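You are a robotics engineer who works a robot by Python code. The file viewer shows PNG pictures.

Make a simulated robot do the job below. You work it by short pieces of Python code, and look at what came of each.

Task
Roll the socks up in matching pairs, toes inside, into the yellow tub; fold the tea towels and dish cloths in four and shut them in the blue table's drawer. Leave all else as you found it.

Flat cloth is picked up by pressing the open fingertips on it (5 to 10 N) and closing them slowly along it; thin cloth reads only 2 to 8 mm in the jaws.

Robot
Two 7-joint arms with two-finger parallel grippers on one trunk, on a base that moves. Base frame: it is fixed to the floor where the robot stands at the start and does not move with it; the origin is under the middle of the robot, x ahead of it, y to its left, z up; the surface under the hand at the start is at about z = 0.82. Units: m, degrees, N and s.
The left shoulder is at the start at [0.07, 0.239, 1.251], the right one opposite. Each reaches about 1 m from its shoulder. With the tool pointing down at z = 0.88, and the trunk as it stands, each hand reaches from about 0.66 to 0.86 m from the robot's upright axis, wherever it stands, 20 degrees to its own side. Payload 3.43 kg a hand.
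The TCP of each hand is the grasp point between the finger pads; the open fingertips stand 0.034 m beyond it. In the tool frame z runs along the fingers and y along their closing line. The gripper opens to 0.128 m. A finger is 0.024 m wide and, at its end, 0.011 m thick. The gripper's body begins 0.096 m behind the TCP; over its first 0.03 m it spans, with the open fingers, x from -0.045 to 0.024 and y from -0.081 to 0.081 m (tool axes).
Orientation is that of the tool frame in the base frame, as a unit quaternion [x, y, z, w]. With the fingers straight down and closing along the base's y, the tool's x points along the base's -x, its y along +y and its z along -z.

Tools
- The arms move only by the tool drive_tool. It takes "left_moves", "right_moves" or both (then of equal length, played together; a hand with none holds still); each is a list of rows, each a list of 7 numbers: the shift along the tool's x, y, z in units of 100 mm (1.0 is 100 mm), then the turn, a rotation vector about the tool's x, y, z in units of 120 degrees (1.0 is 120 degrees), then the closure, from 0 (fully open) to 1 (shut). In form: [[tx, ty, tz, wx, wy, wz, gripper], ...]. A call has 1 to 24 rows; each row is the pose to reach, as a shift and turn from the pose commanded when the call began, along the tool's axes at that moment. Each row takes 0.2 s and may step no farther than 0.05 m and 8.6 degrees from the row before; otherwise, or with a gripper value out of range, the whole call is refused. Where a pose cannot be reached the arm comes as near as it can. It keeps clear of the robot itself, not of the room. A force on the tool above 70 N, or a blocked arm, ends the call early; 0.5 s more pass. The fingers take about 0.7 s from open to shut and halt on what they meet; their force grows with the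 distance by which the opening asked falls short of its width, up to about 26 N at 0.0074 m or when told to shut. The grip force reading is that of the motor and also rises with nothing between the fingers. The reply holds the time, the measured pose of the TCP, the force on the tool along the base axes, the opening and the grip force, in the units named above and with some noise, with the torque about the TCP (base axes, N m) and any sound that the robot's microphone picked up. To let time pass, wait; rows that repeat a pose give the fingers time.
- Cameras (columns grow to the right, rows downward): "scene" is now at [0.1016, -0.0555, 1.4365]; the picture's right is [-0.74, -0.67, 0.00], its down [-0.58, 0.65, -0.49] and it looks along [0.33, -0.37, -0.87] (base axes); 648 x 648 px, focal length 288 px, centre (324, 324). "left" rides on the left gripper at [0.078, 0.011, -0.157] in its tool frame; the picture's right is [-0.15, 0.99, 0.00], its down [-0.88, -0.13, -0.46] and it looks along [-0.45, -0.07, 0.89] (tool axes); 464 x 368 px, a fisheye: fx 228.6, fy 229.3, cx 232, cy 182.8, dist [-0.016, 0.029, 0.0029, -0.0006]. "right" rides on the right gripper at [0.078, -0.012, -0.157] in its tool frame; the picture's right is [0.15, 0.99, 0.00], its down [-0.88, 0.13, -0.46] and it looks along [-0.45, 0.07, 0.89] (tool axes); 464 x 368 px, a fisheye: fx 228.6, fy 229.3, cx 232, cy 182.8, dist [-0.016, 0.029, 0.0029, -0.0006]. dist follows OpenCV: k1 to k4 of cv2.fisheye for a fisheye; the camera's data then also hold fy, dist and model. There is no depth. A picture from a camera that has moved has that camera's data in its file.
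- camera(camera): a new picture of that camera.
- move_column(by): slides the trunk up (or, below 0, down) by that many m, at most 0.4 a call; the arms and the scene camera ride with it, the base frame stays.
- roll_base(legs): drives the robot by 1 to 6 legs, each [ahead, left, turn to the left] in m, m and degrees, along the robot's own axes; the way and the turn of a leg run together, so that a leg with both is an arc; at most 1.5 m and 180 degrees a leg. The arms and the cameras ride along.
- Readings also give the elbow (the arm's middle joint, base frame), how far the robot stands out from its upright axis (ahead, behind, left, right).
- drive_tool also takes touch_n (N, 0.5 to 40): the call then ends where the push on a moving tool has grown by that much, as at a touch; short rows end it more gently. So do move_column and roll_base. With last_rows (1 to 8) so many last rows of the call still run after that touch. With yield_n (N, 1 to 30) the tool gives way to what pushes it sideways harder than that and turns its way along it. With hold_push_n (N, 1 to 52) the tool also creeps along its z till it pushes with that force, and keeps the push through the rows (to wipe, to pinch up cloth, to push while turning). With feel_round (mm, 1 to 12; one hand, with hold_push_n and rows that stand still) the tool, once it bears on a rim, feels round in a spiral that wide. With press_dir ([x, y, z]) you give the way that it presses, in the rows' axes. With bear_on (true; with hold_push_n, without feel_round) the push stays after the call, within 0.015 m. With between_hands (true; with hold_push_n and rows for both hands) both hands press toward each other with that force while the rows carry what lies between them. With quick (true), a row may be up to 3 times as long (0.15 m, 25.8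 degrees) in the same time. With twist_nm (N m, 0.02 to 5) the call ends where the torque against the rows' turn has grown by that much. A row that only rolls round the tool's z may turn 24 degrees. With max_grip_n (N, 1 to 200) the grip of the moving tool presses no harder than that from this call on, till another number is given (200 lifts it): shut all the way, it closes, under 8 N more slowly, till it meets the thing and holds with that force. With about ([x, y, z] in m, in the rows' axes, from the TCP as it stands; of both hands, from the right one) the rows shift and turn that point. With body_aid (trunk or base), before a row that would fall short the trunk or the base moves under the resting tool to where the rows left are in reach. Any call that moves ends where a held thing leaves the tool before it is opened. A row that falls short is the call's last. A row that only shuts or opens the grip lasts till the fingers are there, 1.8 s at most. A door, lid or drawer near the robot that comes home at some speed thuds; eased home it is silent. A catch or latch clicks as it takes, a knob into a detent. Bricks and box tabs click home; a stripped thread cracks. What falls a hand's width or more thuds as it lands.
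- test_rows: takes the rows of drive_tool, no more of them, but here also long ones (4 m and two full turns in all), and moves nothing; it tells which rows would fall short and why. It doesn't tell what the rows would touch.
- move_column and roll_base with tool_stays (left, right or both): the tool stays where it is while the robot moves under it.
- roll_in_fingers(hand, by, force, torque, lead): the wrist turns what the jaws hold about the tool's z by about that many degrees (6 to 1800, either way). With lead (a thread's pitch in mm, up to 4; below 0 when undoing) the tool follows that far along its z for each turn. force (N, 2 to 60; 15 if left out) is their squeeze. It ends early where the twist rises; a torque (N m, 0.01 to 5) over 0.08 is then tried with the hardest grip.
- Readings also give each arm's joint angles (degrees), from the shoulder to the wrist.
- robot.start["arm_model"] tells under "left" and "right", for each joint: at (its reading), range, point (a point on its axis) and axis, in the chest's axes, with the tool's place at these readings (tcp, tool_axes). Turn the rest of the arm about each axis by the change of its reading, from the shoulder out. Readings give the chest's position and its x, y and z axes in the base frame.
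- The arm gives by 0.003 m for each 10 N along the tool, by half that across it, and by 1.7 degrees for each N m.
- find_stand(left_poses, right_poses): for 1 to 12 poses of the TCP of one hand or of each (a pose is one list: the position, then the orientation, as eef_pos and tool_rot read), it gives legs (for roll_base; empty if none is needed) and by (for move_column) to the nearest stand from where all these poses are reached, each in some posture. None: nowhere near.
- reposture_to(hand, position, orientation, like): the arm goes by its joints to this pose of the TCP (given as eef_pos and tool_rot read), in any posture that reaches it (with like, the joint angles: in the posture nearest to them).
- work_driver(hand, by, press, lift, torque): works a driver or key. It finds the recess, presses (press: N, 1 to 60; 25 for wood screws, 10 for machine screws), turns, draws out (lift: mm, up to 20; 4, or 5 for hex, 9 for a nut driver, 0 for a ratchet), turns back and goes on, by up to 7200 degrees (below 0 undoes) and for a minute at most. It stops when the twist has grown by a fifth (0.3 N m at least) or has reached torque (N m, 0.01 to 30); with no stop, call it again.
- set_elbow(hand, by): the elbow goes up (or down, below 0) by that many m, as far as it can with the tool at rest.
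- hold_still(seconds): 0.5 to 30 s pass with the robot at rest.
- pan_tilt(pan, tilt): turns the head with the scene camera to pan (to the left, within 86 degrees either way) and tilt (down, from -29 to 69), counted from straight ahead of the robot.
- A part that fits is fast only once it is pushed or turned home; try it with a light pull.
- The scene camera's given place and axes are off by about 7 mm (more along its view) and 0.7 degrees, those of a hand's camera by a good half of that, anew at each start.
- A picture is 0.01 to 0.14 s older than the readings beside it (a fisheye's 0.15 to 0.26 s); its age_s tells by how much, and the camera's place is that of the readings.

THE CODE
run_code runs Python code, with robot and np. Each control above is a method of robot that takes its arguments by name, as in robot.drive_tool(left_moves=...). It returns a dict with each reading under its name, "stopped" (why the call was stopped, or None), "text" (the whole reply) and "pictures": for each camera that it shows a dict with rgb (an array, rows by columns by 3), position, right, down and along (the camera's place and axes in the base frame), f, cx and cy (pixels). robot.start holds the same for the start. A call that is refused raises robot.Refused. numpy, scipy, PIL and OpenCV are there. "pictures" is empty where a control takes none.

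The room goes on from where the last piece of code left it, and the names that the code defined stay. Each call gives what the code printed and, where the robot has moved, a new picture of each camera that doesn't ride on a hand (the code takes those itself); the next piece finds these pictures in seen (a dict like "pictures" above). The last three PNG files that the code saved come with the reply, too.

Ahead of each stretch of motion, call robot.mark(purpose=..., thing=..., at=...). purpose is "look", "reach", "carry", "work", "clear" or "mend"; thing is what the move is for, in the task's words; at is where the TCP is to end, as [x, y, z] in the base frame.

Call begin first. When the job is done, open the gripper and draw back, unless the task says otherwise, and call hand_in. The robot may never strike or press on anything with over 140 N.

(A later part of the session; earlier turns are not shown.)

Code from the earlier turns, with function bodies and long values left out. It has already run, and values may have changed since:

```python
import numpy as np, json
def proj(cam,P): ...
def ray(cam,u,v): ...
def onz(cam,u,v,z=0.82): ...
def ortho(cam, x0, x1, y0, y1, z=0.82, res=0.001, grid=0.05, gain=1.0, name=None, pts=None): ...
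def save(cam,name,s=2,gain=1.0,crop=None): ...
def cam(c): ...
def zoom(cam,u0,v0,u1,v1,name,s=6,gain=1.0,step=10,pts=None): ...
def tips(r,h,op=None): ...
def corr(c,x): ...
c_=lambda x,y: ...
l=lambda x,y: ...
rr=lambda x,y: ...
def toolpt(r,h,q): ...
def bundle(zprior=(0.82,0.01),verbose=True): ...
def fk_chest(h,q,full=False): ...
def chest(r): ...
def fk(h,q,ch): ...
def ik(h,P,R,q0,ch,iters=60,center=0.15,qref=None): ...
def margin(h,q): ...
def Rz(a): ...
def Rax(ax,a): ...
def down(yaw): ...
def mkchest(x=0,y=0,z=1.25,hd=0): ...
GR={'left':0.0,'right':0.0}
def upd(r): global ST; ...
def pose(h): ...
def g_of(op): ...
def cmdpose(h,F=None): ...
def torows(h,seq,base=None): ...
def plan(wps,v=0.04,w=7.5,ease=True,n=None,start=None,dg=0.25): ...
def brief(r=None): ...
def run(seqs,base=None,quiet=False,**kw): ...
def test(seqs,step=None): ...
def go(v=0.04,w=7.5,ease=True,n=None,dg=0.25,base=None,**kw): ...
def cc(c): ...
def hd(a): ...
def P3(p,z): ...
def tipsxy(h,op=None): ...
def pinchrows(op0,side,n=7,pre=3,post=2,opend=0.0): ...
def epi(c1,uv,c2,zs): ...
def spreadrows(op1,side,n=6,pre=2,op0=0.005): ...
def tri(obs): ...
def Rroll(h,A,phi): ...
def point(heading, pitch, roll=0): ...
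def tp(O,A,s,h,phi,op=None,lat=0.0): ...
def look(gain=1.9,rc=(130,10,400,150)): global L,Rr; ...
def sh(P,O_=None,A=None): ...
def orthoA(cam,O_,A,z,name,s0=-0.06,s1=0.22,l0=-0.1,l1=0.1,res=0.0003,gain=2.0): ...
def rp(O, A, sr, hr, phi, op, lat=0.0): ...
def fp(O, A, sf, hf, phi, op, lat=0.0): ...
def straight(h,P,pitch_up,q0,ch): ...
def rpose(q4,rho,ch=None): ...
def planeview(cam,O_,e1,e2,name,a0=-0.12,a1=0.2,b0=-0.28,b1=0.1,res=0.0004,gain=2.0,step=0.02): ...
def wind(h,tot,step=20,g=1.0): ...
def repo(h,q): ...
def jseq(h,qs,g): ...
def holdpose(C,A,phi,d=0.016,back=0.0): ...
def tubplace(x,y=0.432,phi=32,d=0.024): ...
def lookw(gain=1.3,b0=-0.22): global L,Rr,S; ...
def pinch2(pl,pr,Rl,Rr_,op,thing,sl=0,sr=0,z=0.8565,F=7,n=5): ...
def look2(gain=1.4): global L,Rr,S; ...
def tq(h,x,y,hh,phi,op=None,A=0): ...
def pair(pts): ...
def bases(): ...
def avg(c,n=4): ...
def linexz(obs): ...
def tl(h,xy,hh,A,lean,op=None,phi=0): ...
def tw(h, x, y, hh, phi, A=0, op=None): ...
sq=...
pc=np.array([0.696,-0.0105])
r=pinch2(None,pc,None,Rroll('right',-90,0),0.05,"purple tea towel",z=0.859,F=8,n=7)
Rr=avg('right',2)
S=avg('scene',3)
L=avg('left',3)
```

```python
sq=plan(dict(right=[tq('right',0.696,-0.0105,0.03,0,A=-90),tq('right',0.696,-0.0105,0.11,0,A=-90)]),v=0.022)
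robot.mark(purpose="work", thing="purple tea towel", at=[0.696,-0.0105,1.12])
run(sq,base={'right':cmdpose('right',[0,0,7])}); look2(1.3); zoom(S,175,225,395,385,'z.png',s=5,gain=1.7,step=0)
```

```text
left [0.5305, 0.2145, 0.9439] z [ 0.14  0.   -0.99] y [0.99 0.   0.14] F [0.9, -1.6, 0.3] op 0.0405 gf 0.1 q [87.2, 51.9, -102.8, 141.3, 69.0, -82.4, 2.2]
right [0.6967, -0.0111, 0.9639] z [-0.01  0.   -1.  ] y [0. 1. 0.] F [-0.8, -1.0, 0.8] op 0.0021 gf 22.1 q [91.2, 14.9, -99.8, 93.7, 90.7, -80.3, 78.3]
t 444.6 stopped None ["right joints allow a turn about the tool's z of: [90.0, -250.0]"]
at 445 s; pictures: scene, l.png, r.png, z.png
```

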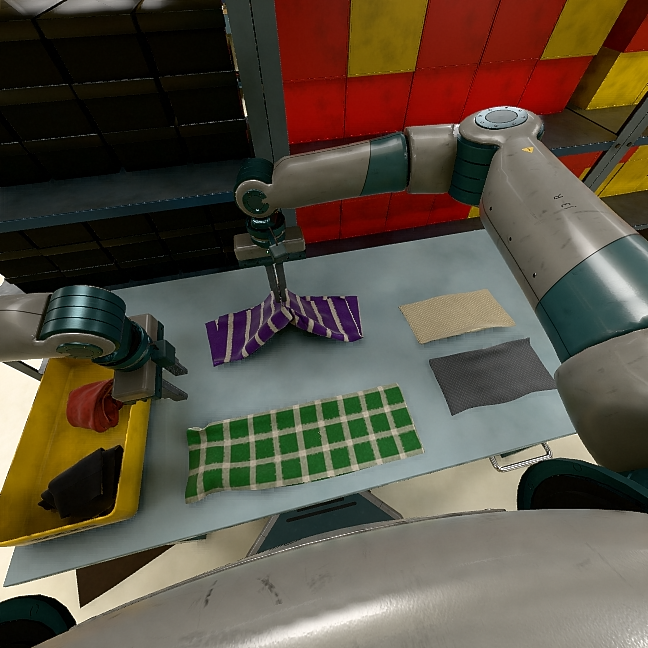

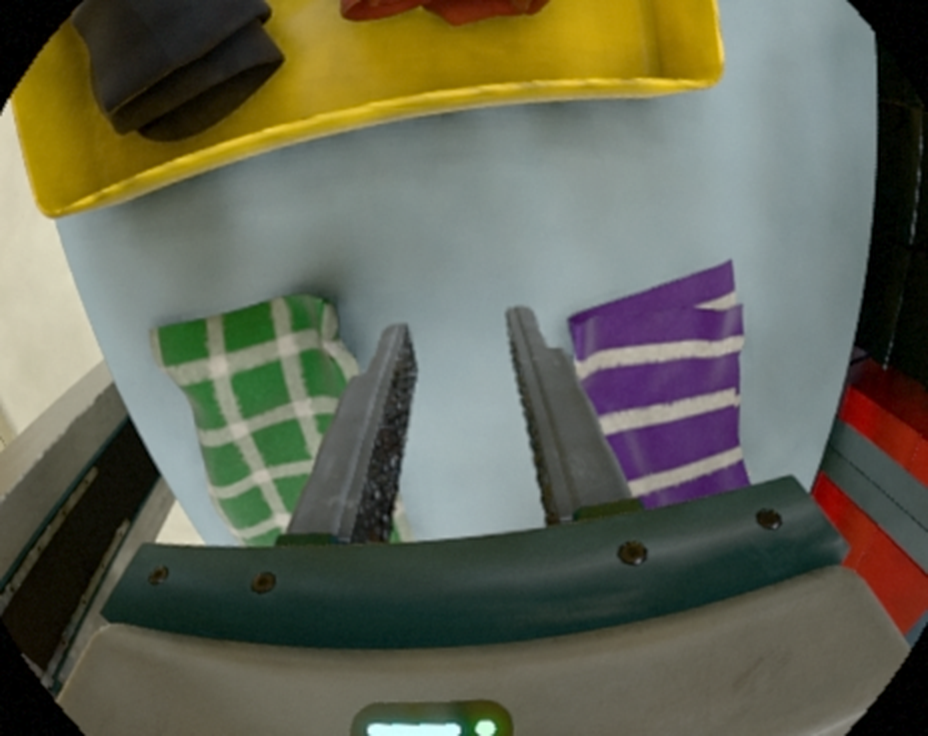

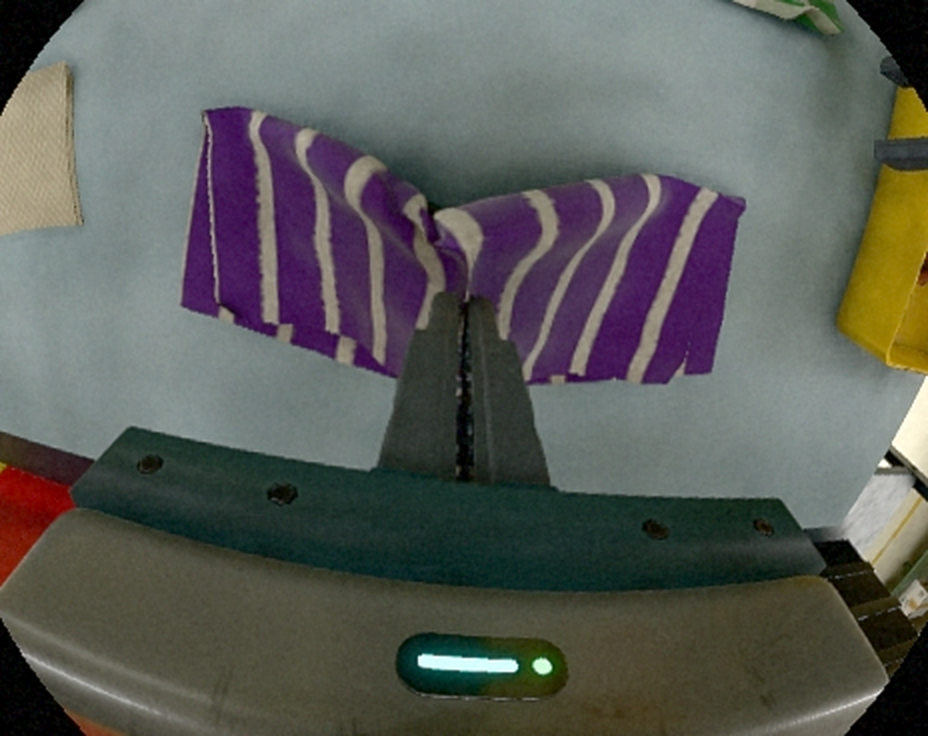

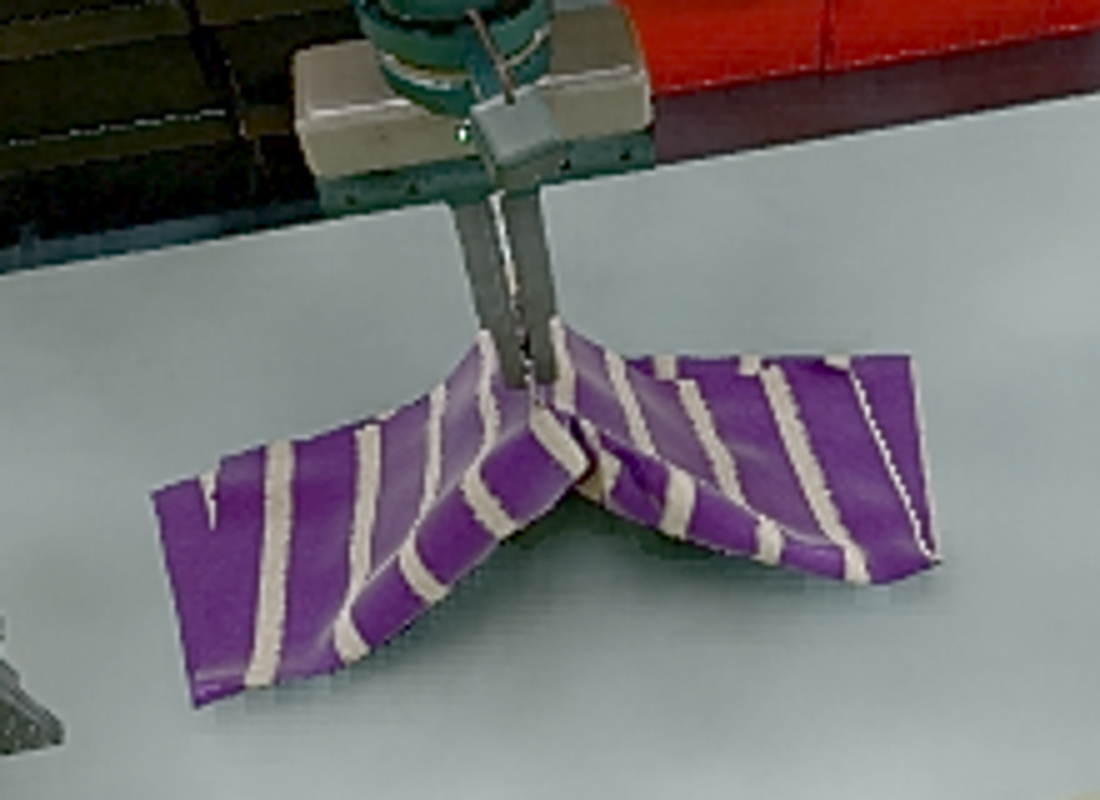

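```python
robot.mark(purpose="mend", thing="purple tea towel", at=[0.698,-0.0105,0.858])
run(plan(dict(right=[tq('right',0.70,-0.0105,0.04,0,A=-90),tq('right',0.697,-0.0105,0.006,0,A=-90)]),v=0.025),quiet=True)
r=upd(robot.drive_tool(hold_push_n=5,right_moves=spreadrows(0.10,0,n=9,pre=3))); GR['right']=g_of(0.10); brief()
look2(1.3); ortho(Rr,0.58,0.80,-0.28,0.26,res=0.0005,grid=0.02,name='o2.png',gain=1.5); zoom(S,175,255,395,385,'z.png',s=5,gain=1.7,step=0)
```

```text
left [0.5303, 0.2145, 0.9439] z [ 0.14  0.   -0.99] y [0.99 0.   0.14] F [0.9, -1.7, 0.3] op 0.0405 gf 0.1 q [87.3, 51.8, -102.7, 141.3, 69.2, -82.5, 2.2]
right [0.6972, -0.0104, 0.8568] z [ 0.01 -0.01 -1.  ] y [-0.01  1.   -0.01] F [0.3, 0.1, 5.3] op 0.1002 gf 0.1 q [82.8, 13.1, -104.5, 89.5, 82.2, -74.1, 77.5]
t 455.5 stopped None ['left_mean force: [0.95, -1.64, 0.41]', 'right_mean force: [0.01, 0.16, 4.34]', "right joints allow a turn about the tool's z of: [100.0, -250.0]"]
at 456 s; pictures: scene, r.png, o2.png, z.png
```

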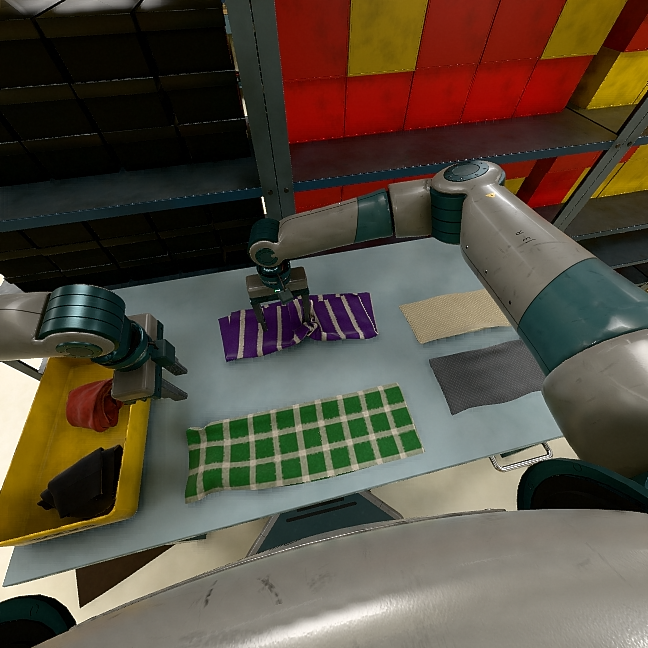

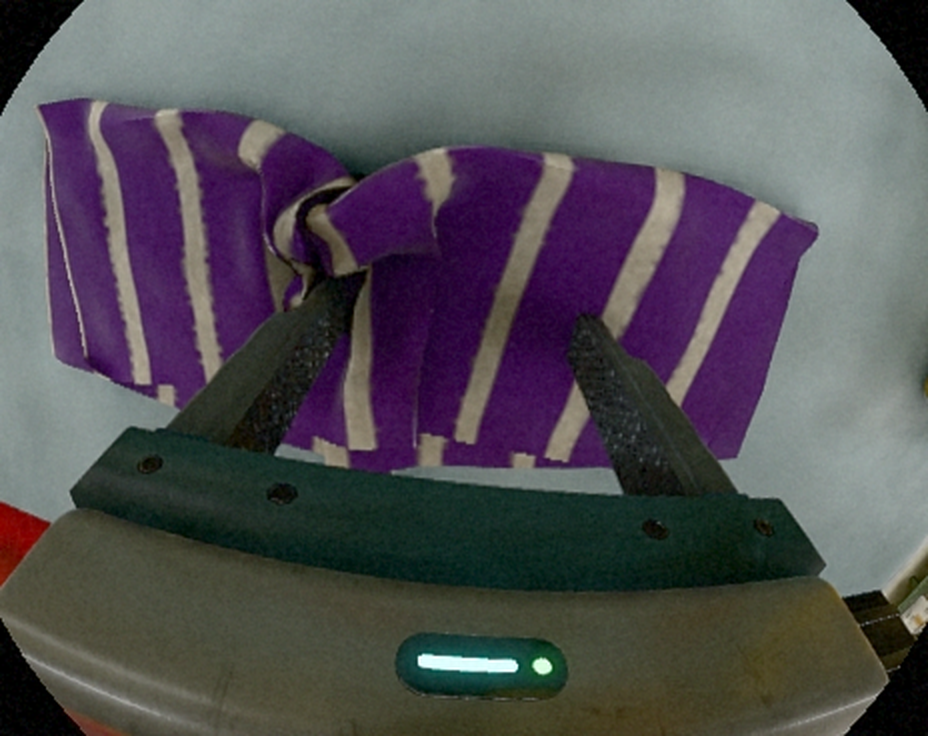

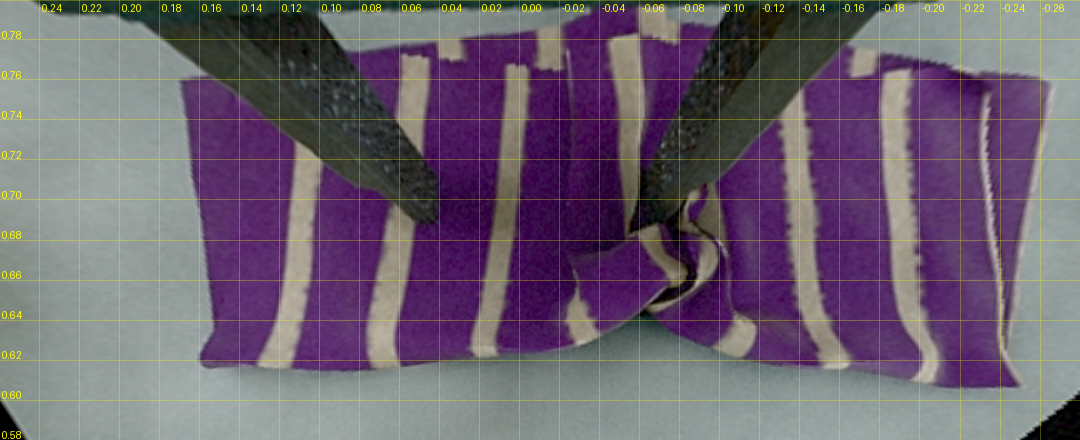

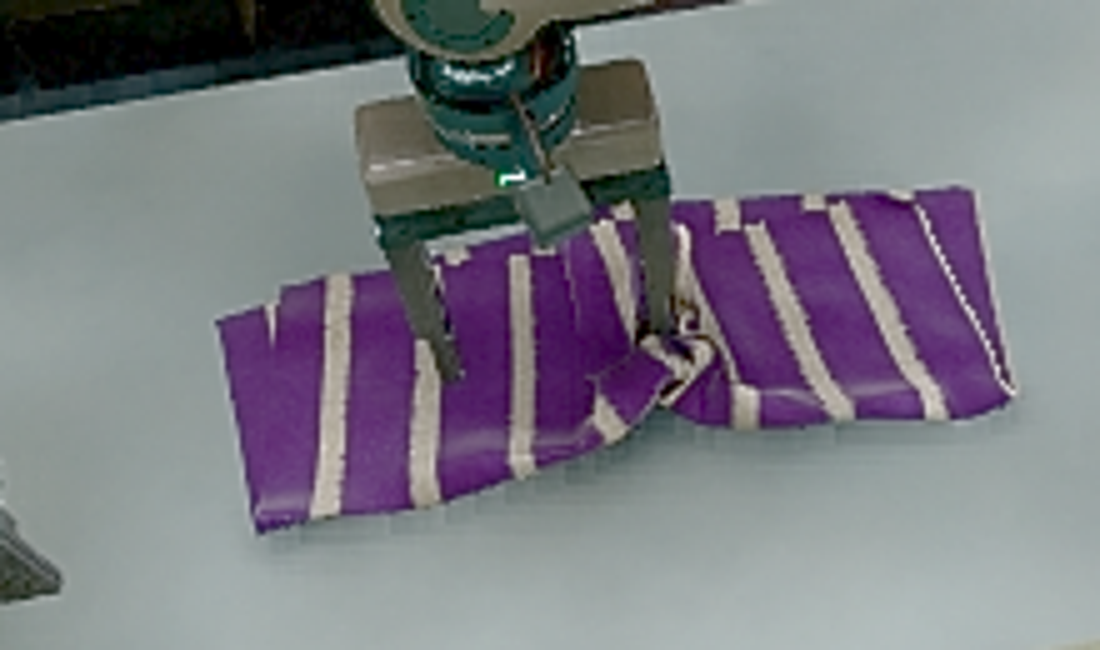

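```python
robot.mark(purpose="mend", thing="purple tea towel", at=[0.688,-0.212,0.857])
sq=plan(dict(right=[tq('right',0.697,-0.0105,0.05,0,0.09,A=-88),tq('right',0.693,-0.10,0.085,0,0.09,A=-50),tq('right',0.688,-0.21,0.05,0,0.09,A=0)],
             left=[tq('left',0.56,0.205,0.09,-7,0.05),tq('left',0.63,0.165,0.085,-3,0.075),tq('left',0.688,0.128,0.05,0,0.09)]),v=0.035,w=7.8)
r=test(sq)
if 'fall short' not in r['text'] and len(sq['left'])<22:
    run(sq,base={'right':cmdpose('right',[0,0,4.5])}); look2(1.3); S=avg('scene',2); ortho(S,0.56,0.84,-0.32,0.26,res=0.0005,grid=0.02,name='o.png',gain=1.5)
```

```text
14 rows: every row is in reach
left [0.6879, 0.1267, 0.9046] z [ 0.  0. -1.] y [ 1. -0.  0.] F [0.2, -0.5, 0.5] op 0.0885 gf 0.1 q [84.2, 32.5, -100.2, 103.5, 81.6, -78.2, -17.1]
right [0.6874, -0.2102, 0.9032] z [ 0.    0.01 -1.  ] y [-1.  0.  0.] F [-0.5, 0.2, 1.4] op 0.0903 gf 0.0 q [87.6, 38.8, -105.3, 104.5, 83.7, -73.6, -23.5]
t 459.6 stopped None ["left joints allow a turn about the tool's z of: [150.0, -190.0]", "right joints allow a turn about the tool's z of: [200.0, -140.0]"]
at 460 s; pictures: scene, l.png, r.png, o.png
```

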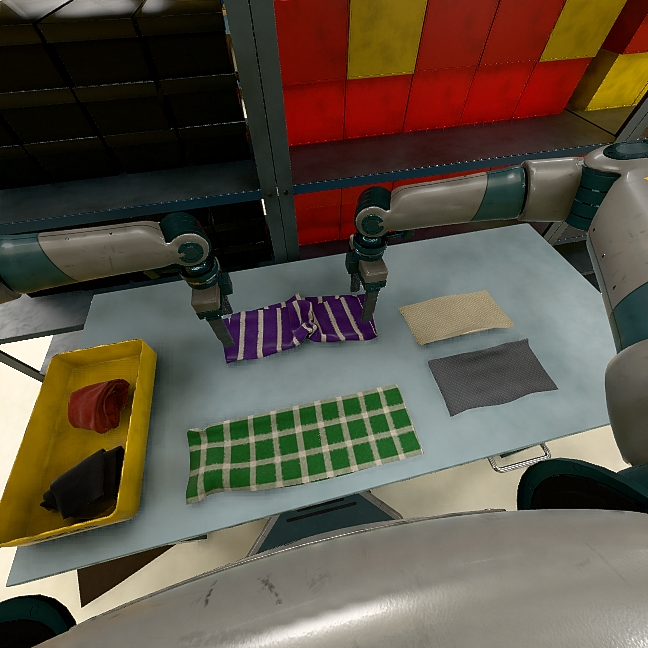

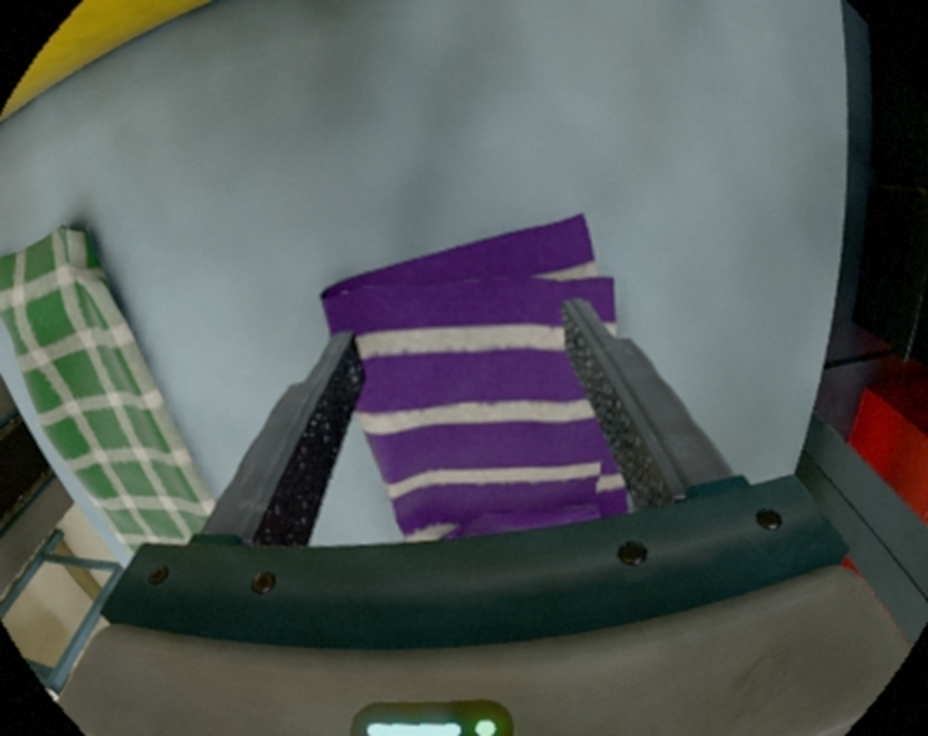

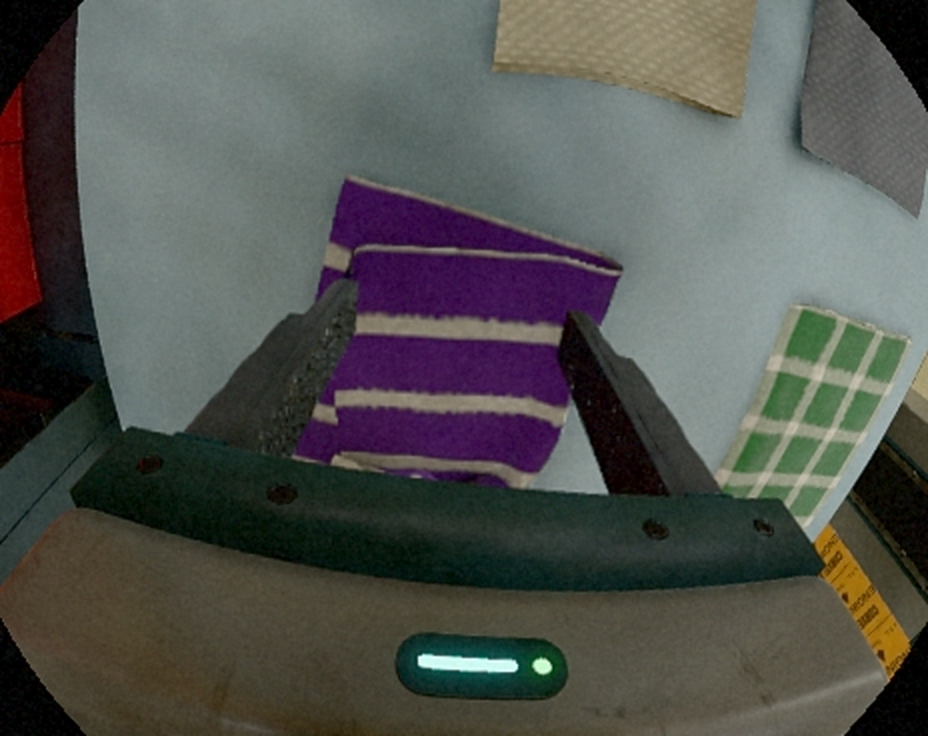

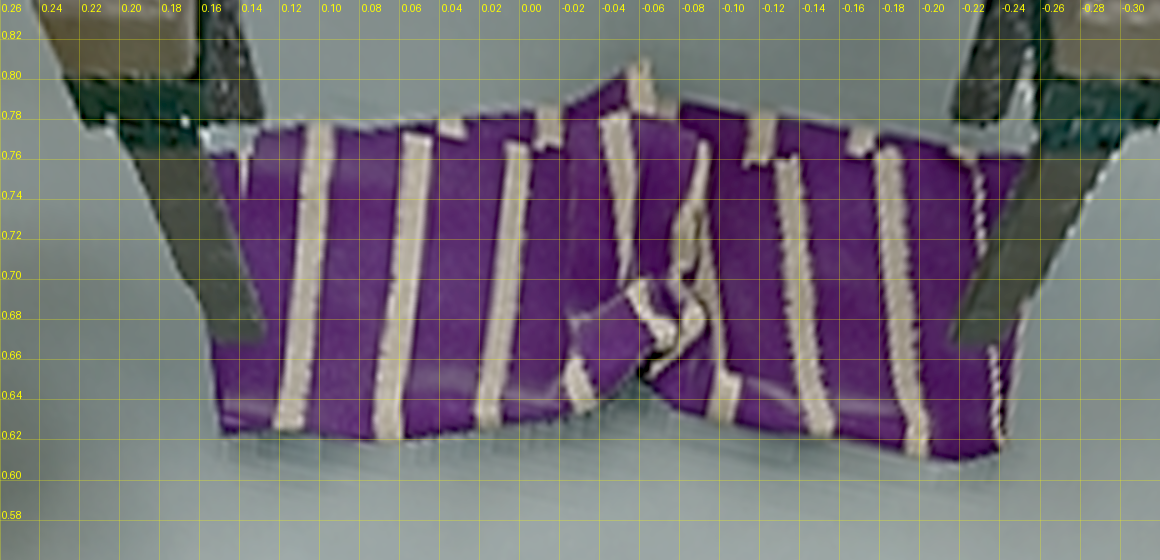

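```python
robot.mark(purpose="mend", thing="purple tea towel", at=[0.688,0.19,0.857])
run(plan(dict(left=[tq('left',0.688,0.116,0.015,0,0.085),tq('left',0.688,0.116,0.004,0,0.085)],right=[tq('right',0.684,-0.206,0.015,0,0.085),tq('right',0.684,-0.206,0.004,0,0.085)]),v=0.022),quiet=True)
g=g_of(0.085); n=9
def prow(d): return [[0,0,0,0,0,0,g]]*2+[[d*10*i/n,0,0,0,0,0,g] for i in range(1,n+1)]
r=upd(robot.drive_tool(hold_push_n=7,left_moves=prow(0.072),right_moves=prow(0.036))); brief()
look2(1.3); S=avg('scene',2); ortho(S,0.56,0.84,-0.32,0.26,res=0.0005,grid=0.02,name='o.png',gain=1.5)
```

```text
left [0.6884, 0.1857, 0.8568] z [ 0.   -0.01 -1.  ] y [1. 0. 0.] F [1.2, -6.3, 8.1] op 0.0846 gf 0.0 q [80.4, 38.8, -101.9, 102.3, 78.5, -73.5, -23.6]
right [0.6842, -0.2402, 0.8561] z [ 0.    0.01 -1.  ] y [-1.  0.  0.] F [0.1, 3.8, 7.1] op 0.0852 gf 0.1 q [84.4, 40.9, -107.9, 102.5, 80.8, -69.6, -26.4]
t 464.0 stopped None ["left joints allow a turn about the tool's z of: [150.0, -200.0]", "right joints allow a turn about the tool's z of: [200.0, -140.0]"]
at 464 s; pictures: scene, l.png, r.png, o.png
```

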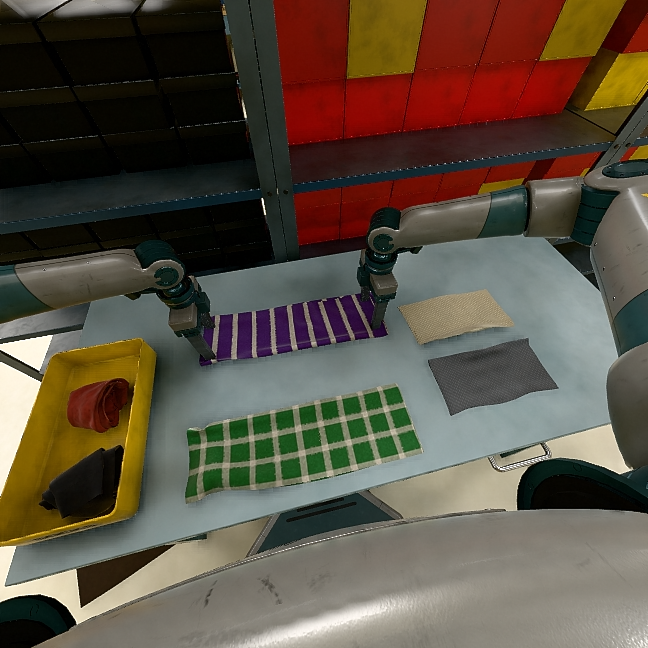

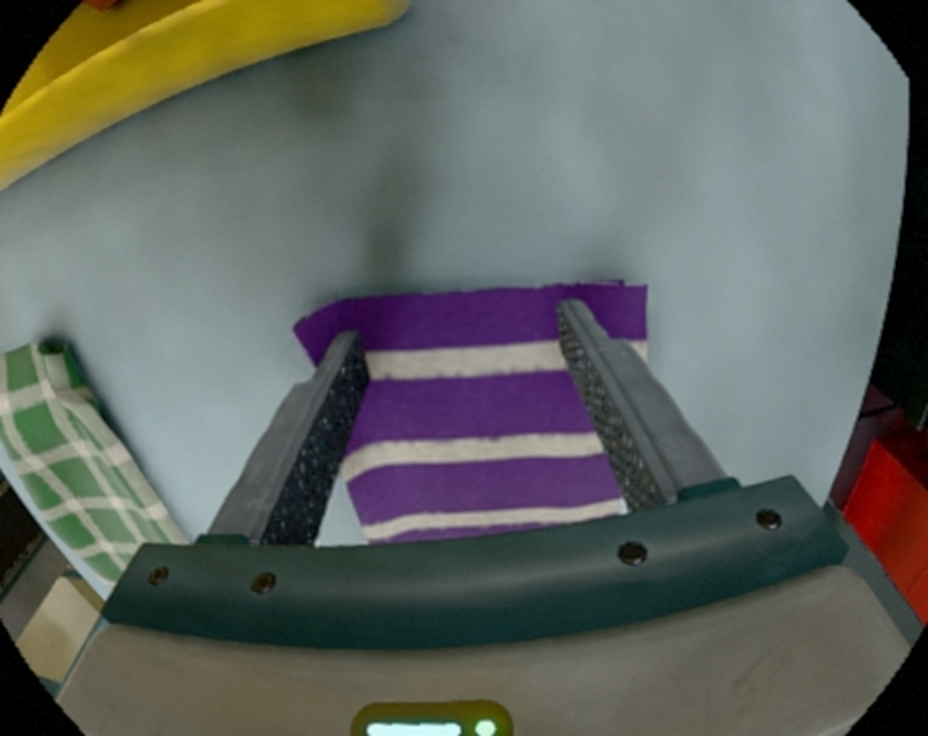

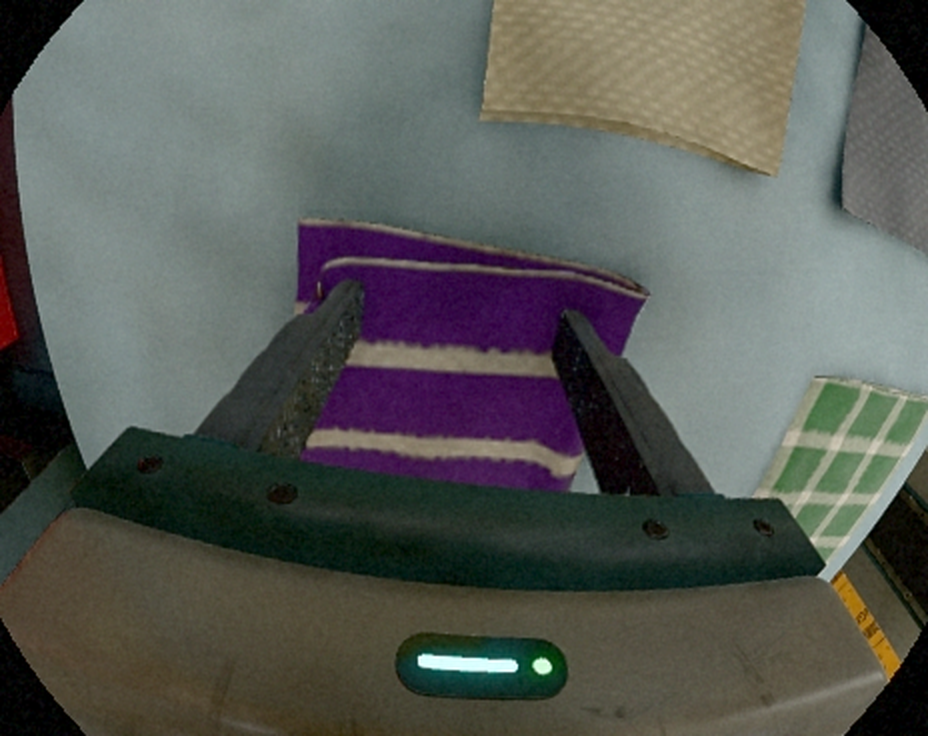

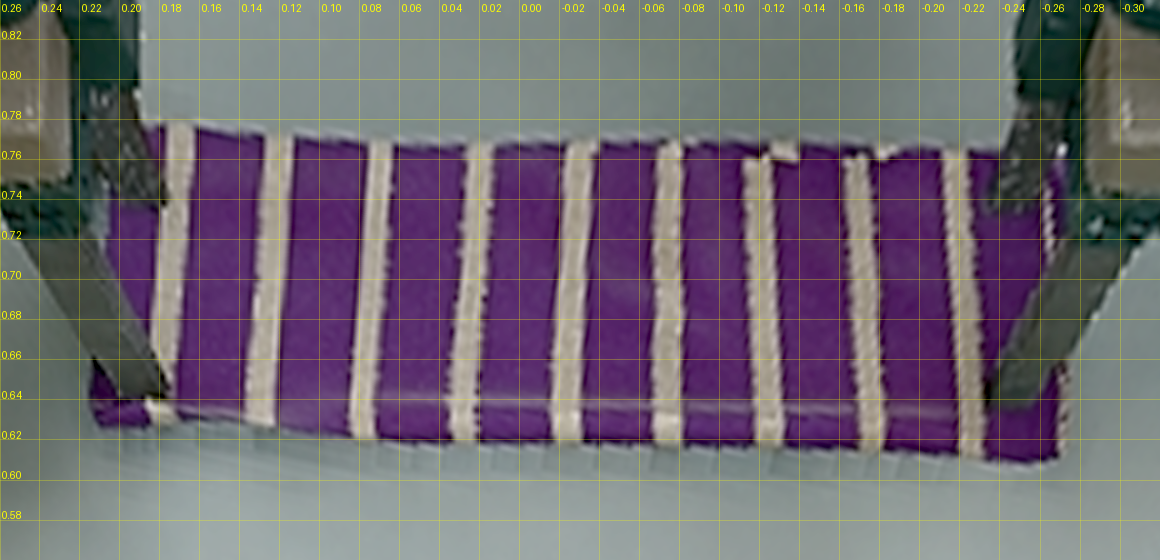

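```python
pc=np.array([0.70,-0.031])
robot.mark(purpose="reach", thing="purple tea towel", at=list(P3(pc,0.858)))
sq=plan(dict(right=[tq('right',0.684,-0.24,0.035,0,0.085,A=-3),tq('right',0.692,-0.14,0.07,0,0.095,A=-48),tq('right',pc[0],pc[1],0.035,0,0.10,A=-90)],
             left=[tq('left',0.688,0.186,0.035,0,0.085),tq('left',0.65,0.21,0.08,-3,0.06),tq('left',0.60,0.23,0.11,-8,0.045)]),v=0.035,w=7.8)
r=test(sq)
if 'fall short' not in r['text'] and len(sq['left'])<22:
    run(sq,base={h:cmdpose(h,[0,0,7]) for h in ('left','right')}); Rr=avg('right',2)
    ortho(Rr,0.58,0.80,-0.30,0.24,res=0.0005,grid=0.02,name='o2.png',gain=1.3,pts=[pc])
```

```text
14 rows: every row is in reach
left [0.5951, 0.2317, 0.9633] z [ 0.14  0.01 -0.99] y [0.99 0.   0.14] F [0.9, -1.1, 0.0] op 0.0462 gf 0.1 q [89.4, 52.6, -100.1, 130.9, 74.7, -81.4, -9.4]
right [0.6996, -0.0332, 0.887] z [-0.   -0.01 -1.  ] y [ 0.    1.   -0.01] F [0.1, -0.3, 0.2] op 0.0981 gf 0.0 q [83.6, 16.6, -101.3, 92.2, 83.0, -77.6, 76.7]
t 468.5 stopped None ["left joints allow a turn about the tool's z of: [160.0, -180.0]", "right joints allow a turn about the tool's z of: [100.0, -240.0]"]
at 469 s; pictures: scene, o2.png
```

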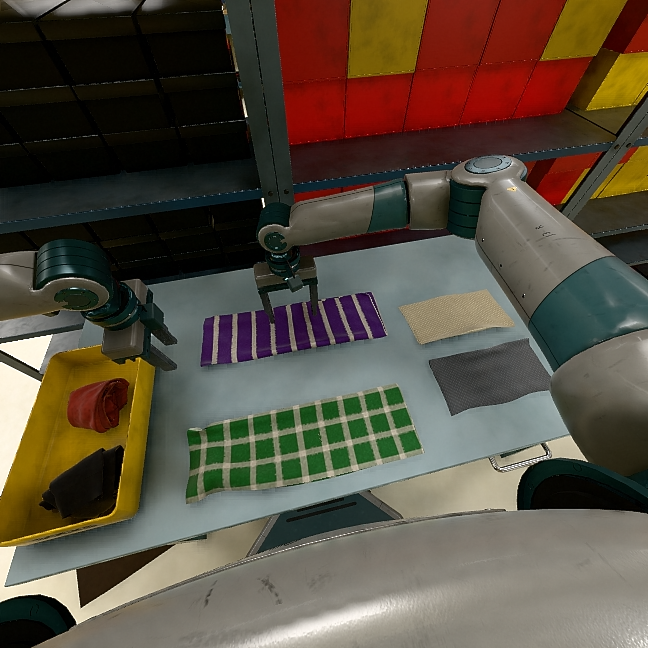

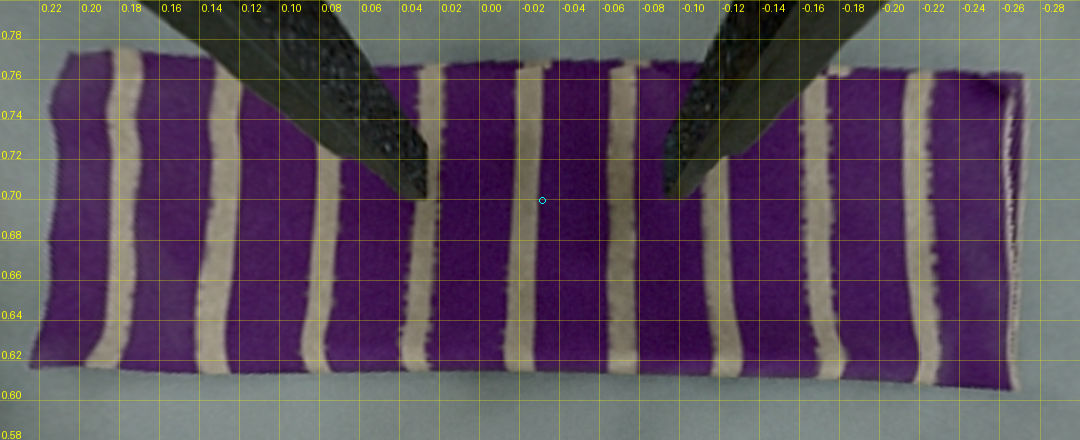

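```python
pc=np.array([0.698,-0.029])
r=pinch2(None,pc,None,Rroll('right',-90,0),0.10,"purple tea towel",z=0.8575,F=10,n=12)
Rr=avg('right',2); ortho(Rr,0.58,0.80,-0.30,0.24,res=0.0005,grid=0.02,name='o2.png',gain=1.5,pts=[pc])
S=avg('scene',2); zoom(S,185,265,405,385,'z.png',s=5,gain=1.7,step=0); L=cc('left'); save(L,'l.png',gain=1.3)
```

```text
left [0.5948, 0.2318, 0.9635] z [ 0.14  0.01 -0.99] y [0.99 0.   0.14] F [1.0, -1.3, 0.1] op 0.0462 gf 0.0 q [89.4, 52.6, -100.1, 130.8, 74.7, -81.4, -9.5]
right [0.6982, -0.0289, 0.8556] z [ 0. -0. -1.] y [-0.01  1.   -0.  ] F [-0.8, -0.3, 9.9] op 0.0039 gf 9.3 q [81.2, 15.7, -102.8, 90.5, 80.7, -75.0, 76.2]
t 480.6 stopped None ['left_mean force: [0.82, -1.14, -0.06]', 'right_mean force: [-0.82, -0.31, 9.6]', "right joints allow a turn about the tool's z of: [100.0, -240.0]"]
at 481 s; pictures: scene, o2.png, z.png, l.png
```

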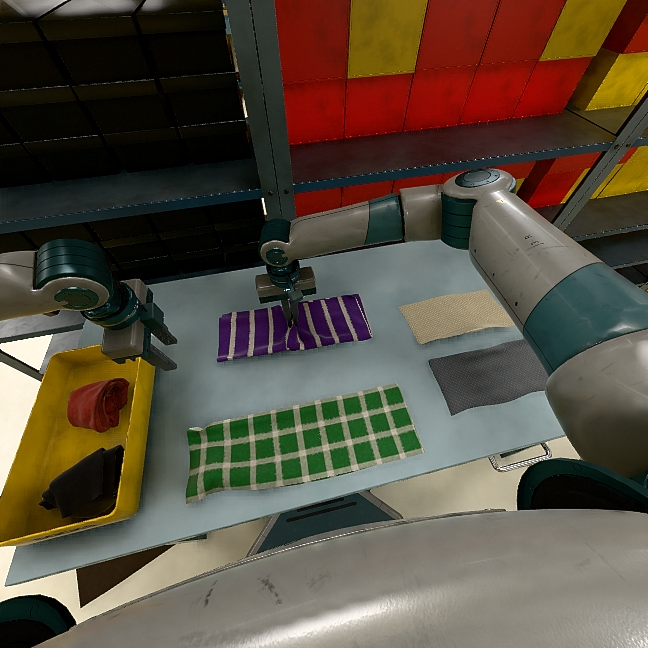

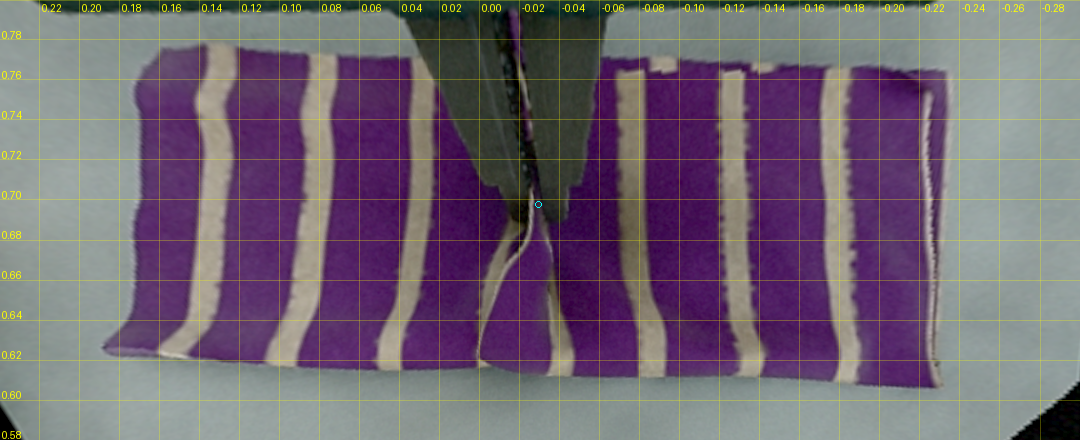

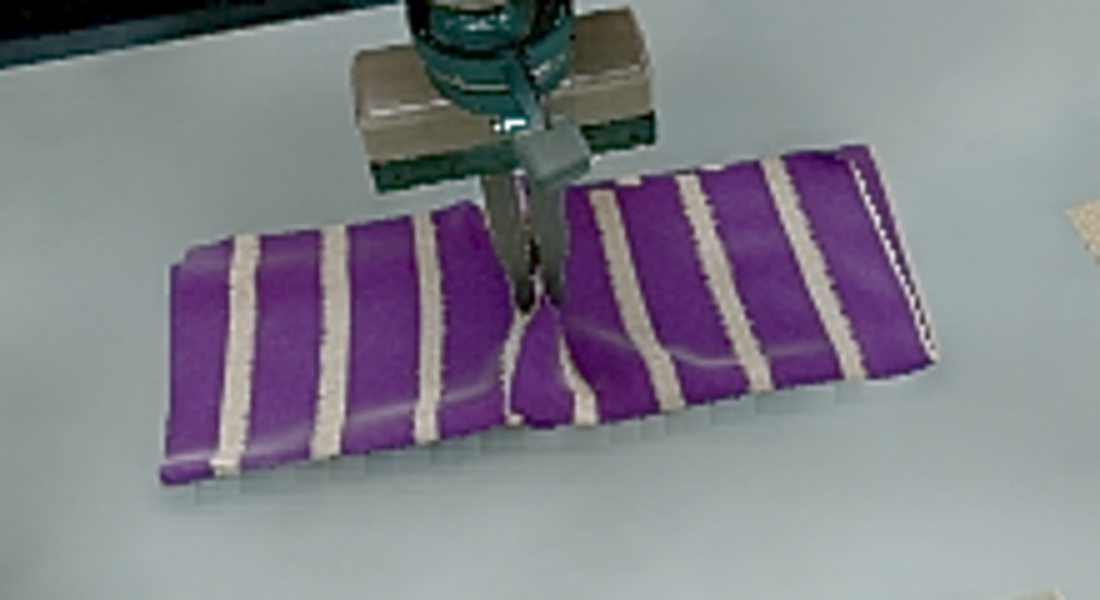

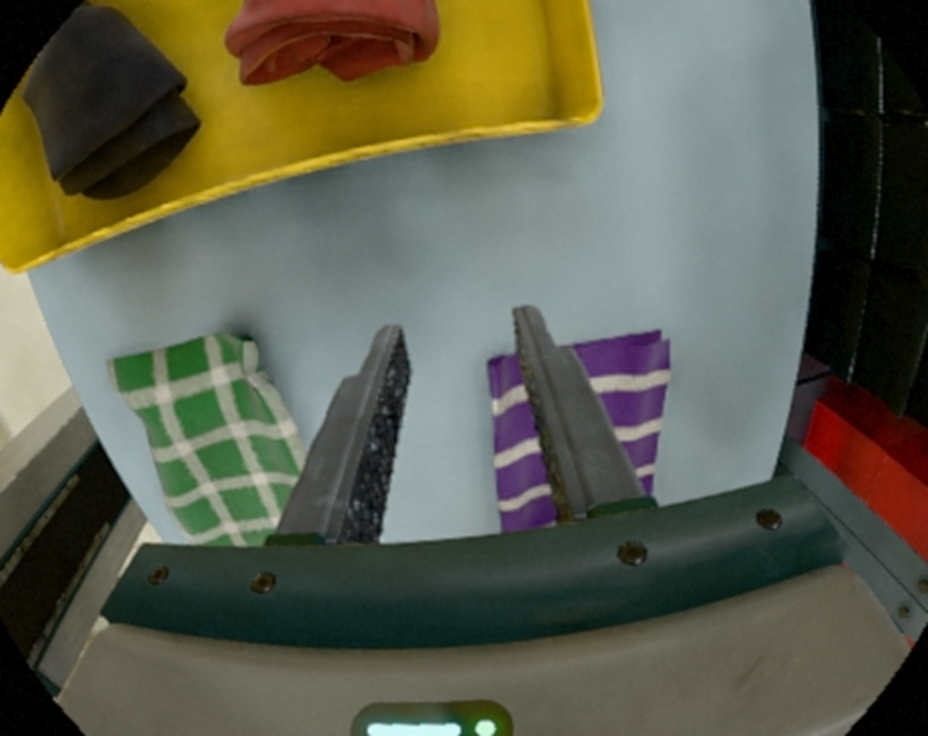

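```python
sq=plan(dict(right=[tq('right',0.698,-0.029,0.006,0,A=-90),tq('right',0.698,-0.029,0.055,0,A=-90)]),v=0.013)
robot.mark(purpose="work", thing="purple tea towel", at=[0.698,-0.029,1.09])
run(sq,base={'right':cmdpose('right',[0,0,9])}); look2(1.3); zoom(S,185,245,405,385,'z.png',s=5,gain=1.7,step=0)
```

```text
left [0.5952, 0.2318, 0.9633] z [ 0.14  0.01 -0.99] y [0.99 0.   0.14] F [0.6, -1.7, -0.5] op 0.0462 gf 0.0 q [89.5, 52.6, -100.1, 130.9, 74.7, -81.5, -9.4]
right [0.6976, -0.0292, 0.9079] z [-0.01  0.   -1.  ] y [ 0.  1. -0.] F [-0.7, -0.5, 0.4] op 0.0036 gf 9.5 q [84.8, 16.8, -99.8, 93.4, 84.4, -79.0, 77.2]
t 482.4 stopped None ["right joints allow a turn about the tool's z of: [90.0, -240.0]"]
at 483 s; pictures: scene, l.png, r.png, z.png
```

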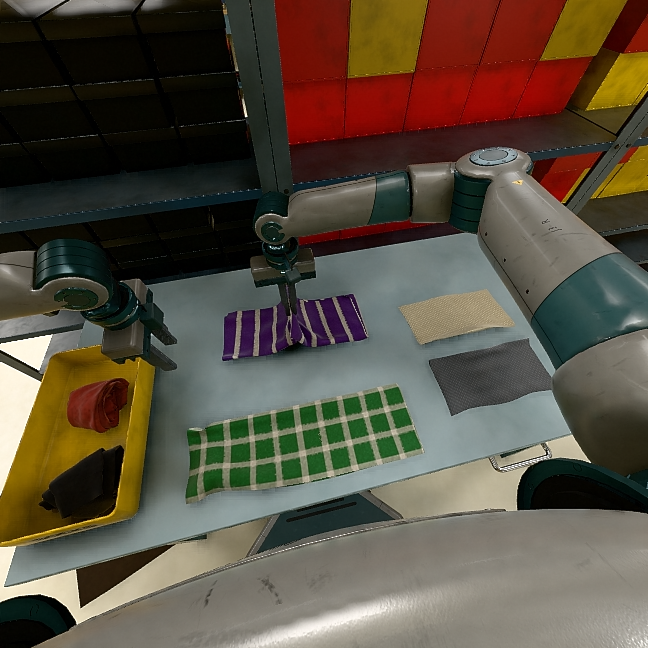

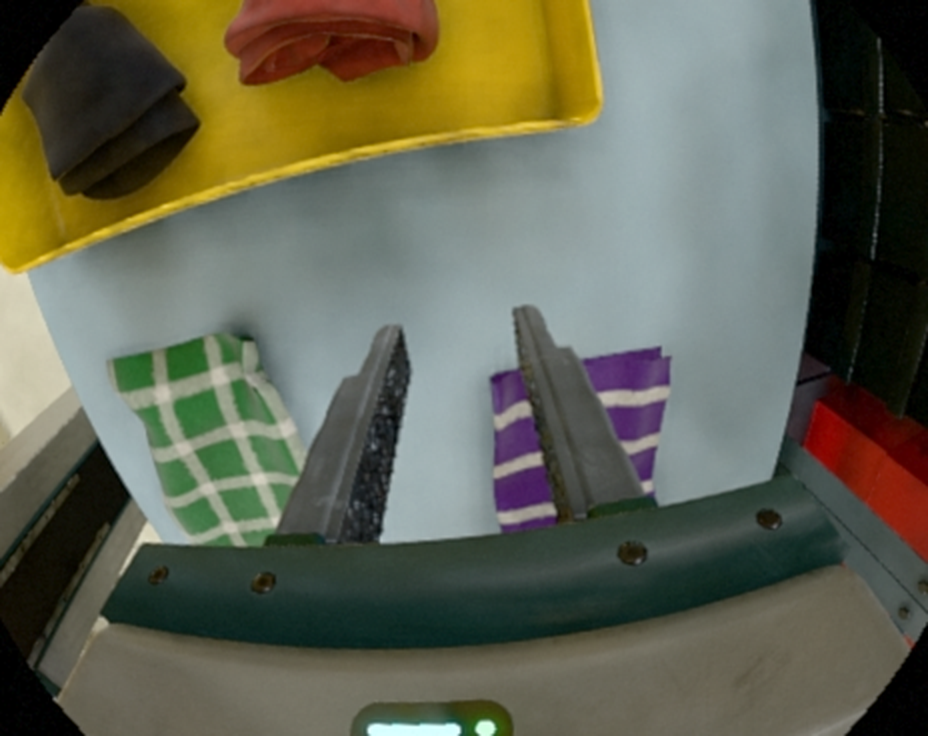

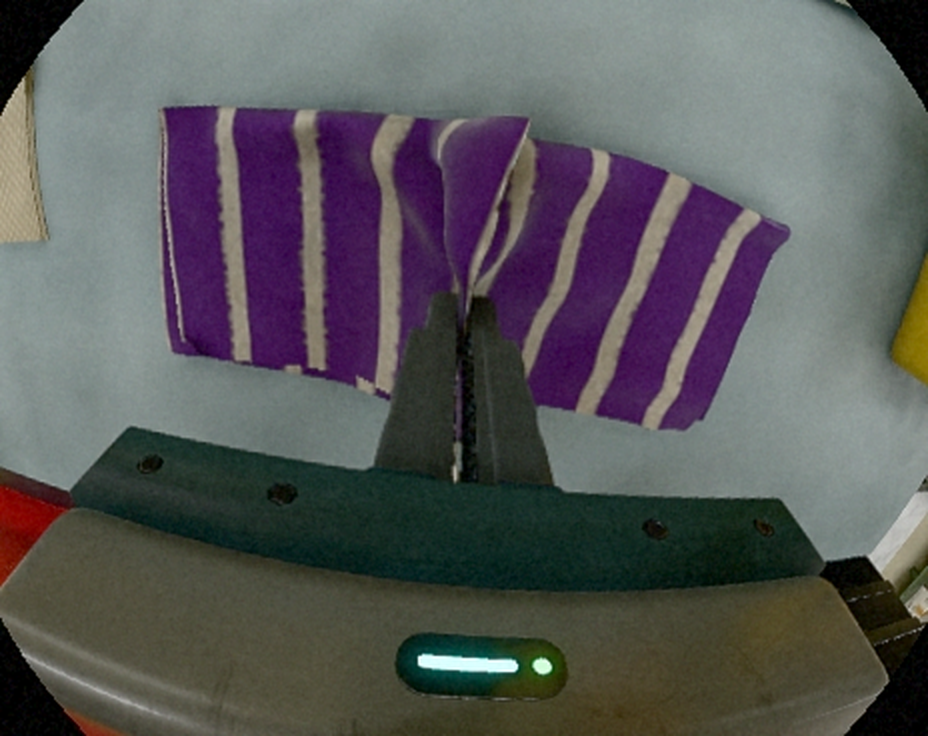

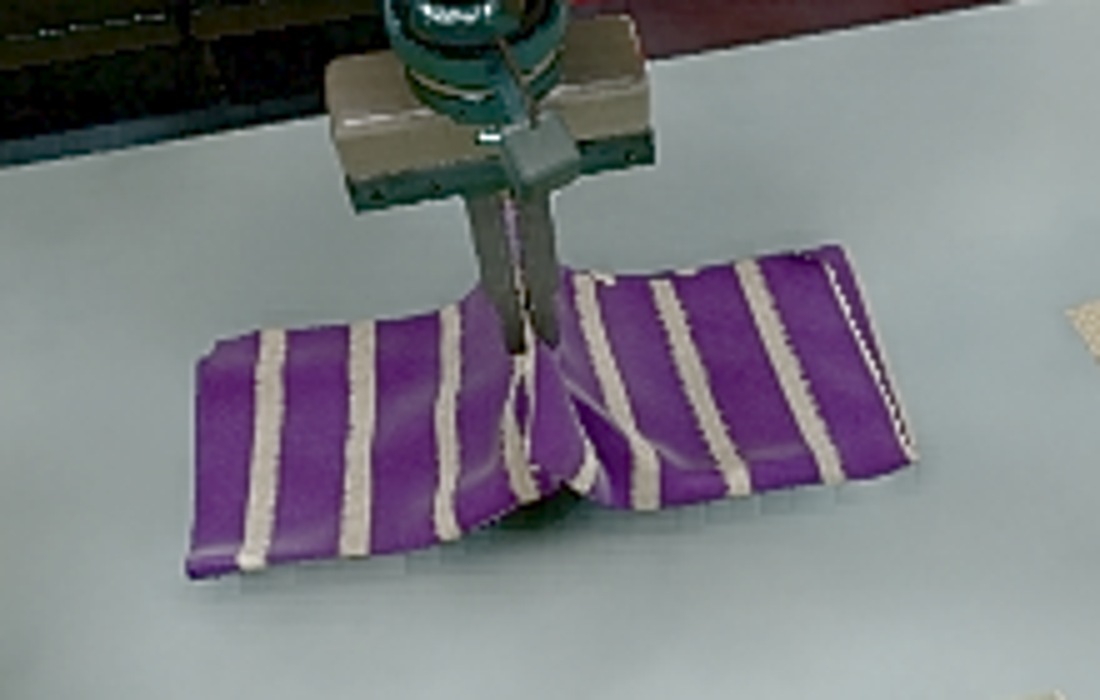

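```python
sq=plan(dict(right=[tq('right',0.698,-0.029,0.235,0,A=-90)]),v=0.028)
run(sq); look2(1.3); zoom(S,205,185,385,365,'z.png',s=5,gain=1.7,step=0)
```

```text
left [0.5951, 0.2318, 0.9633] z [ 0.14  0.01 -0.99] y [0.99 0.   0.14] F [0.3, -1.5, -0.1] op 0.0462 gf 0.2 q [89.4, 52.6, -100.1, 130.9, 74.7, -81.4, -9.4]
right [0.6978, -0.0295, 1.0891] z [ 0.01 -0.   -1.  ] y [0. 1. 0.] F [0.0, -0.5, 0.6] op 0.0036 gf 9.9 q [99.1, 17.8, -91.9, 95.4, 98.2, -89.9, 77.2]
t 484.7 stopped None ["right joints allow a turn about the tool's z of: [100.0, -240.0]"]
at 487 s; pictures: scene, l.png, r.png, z.png
```

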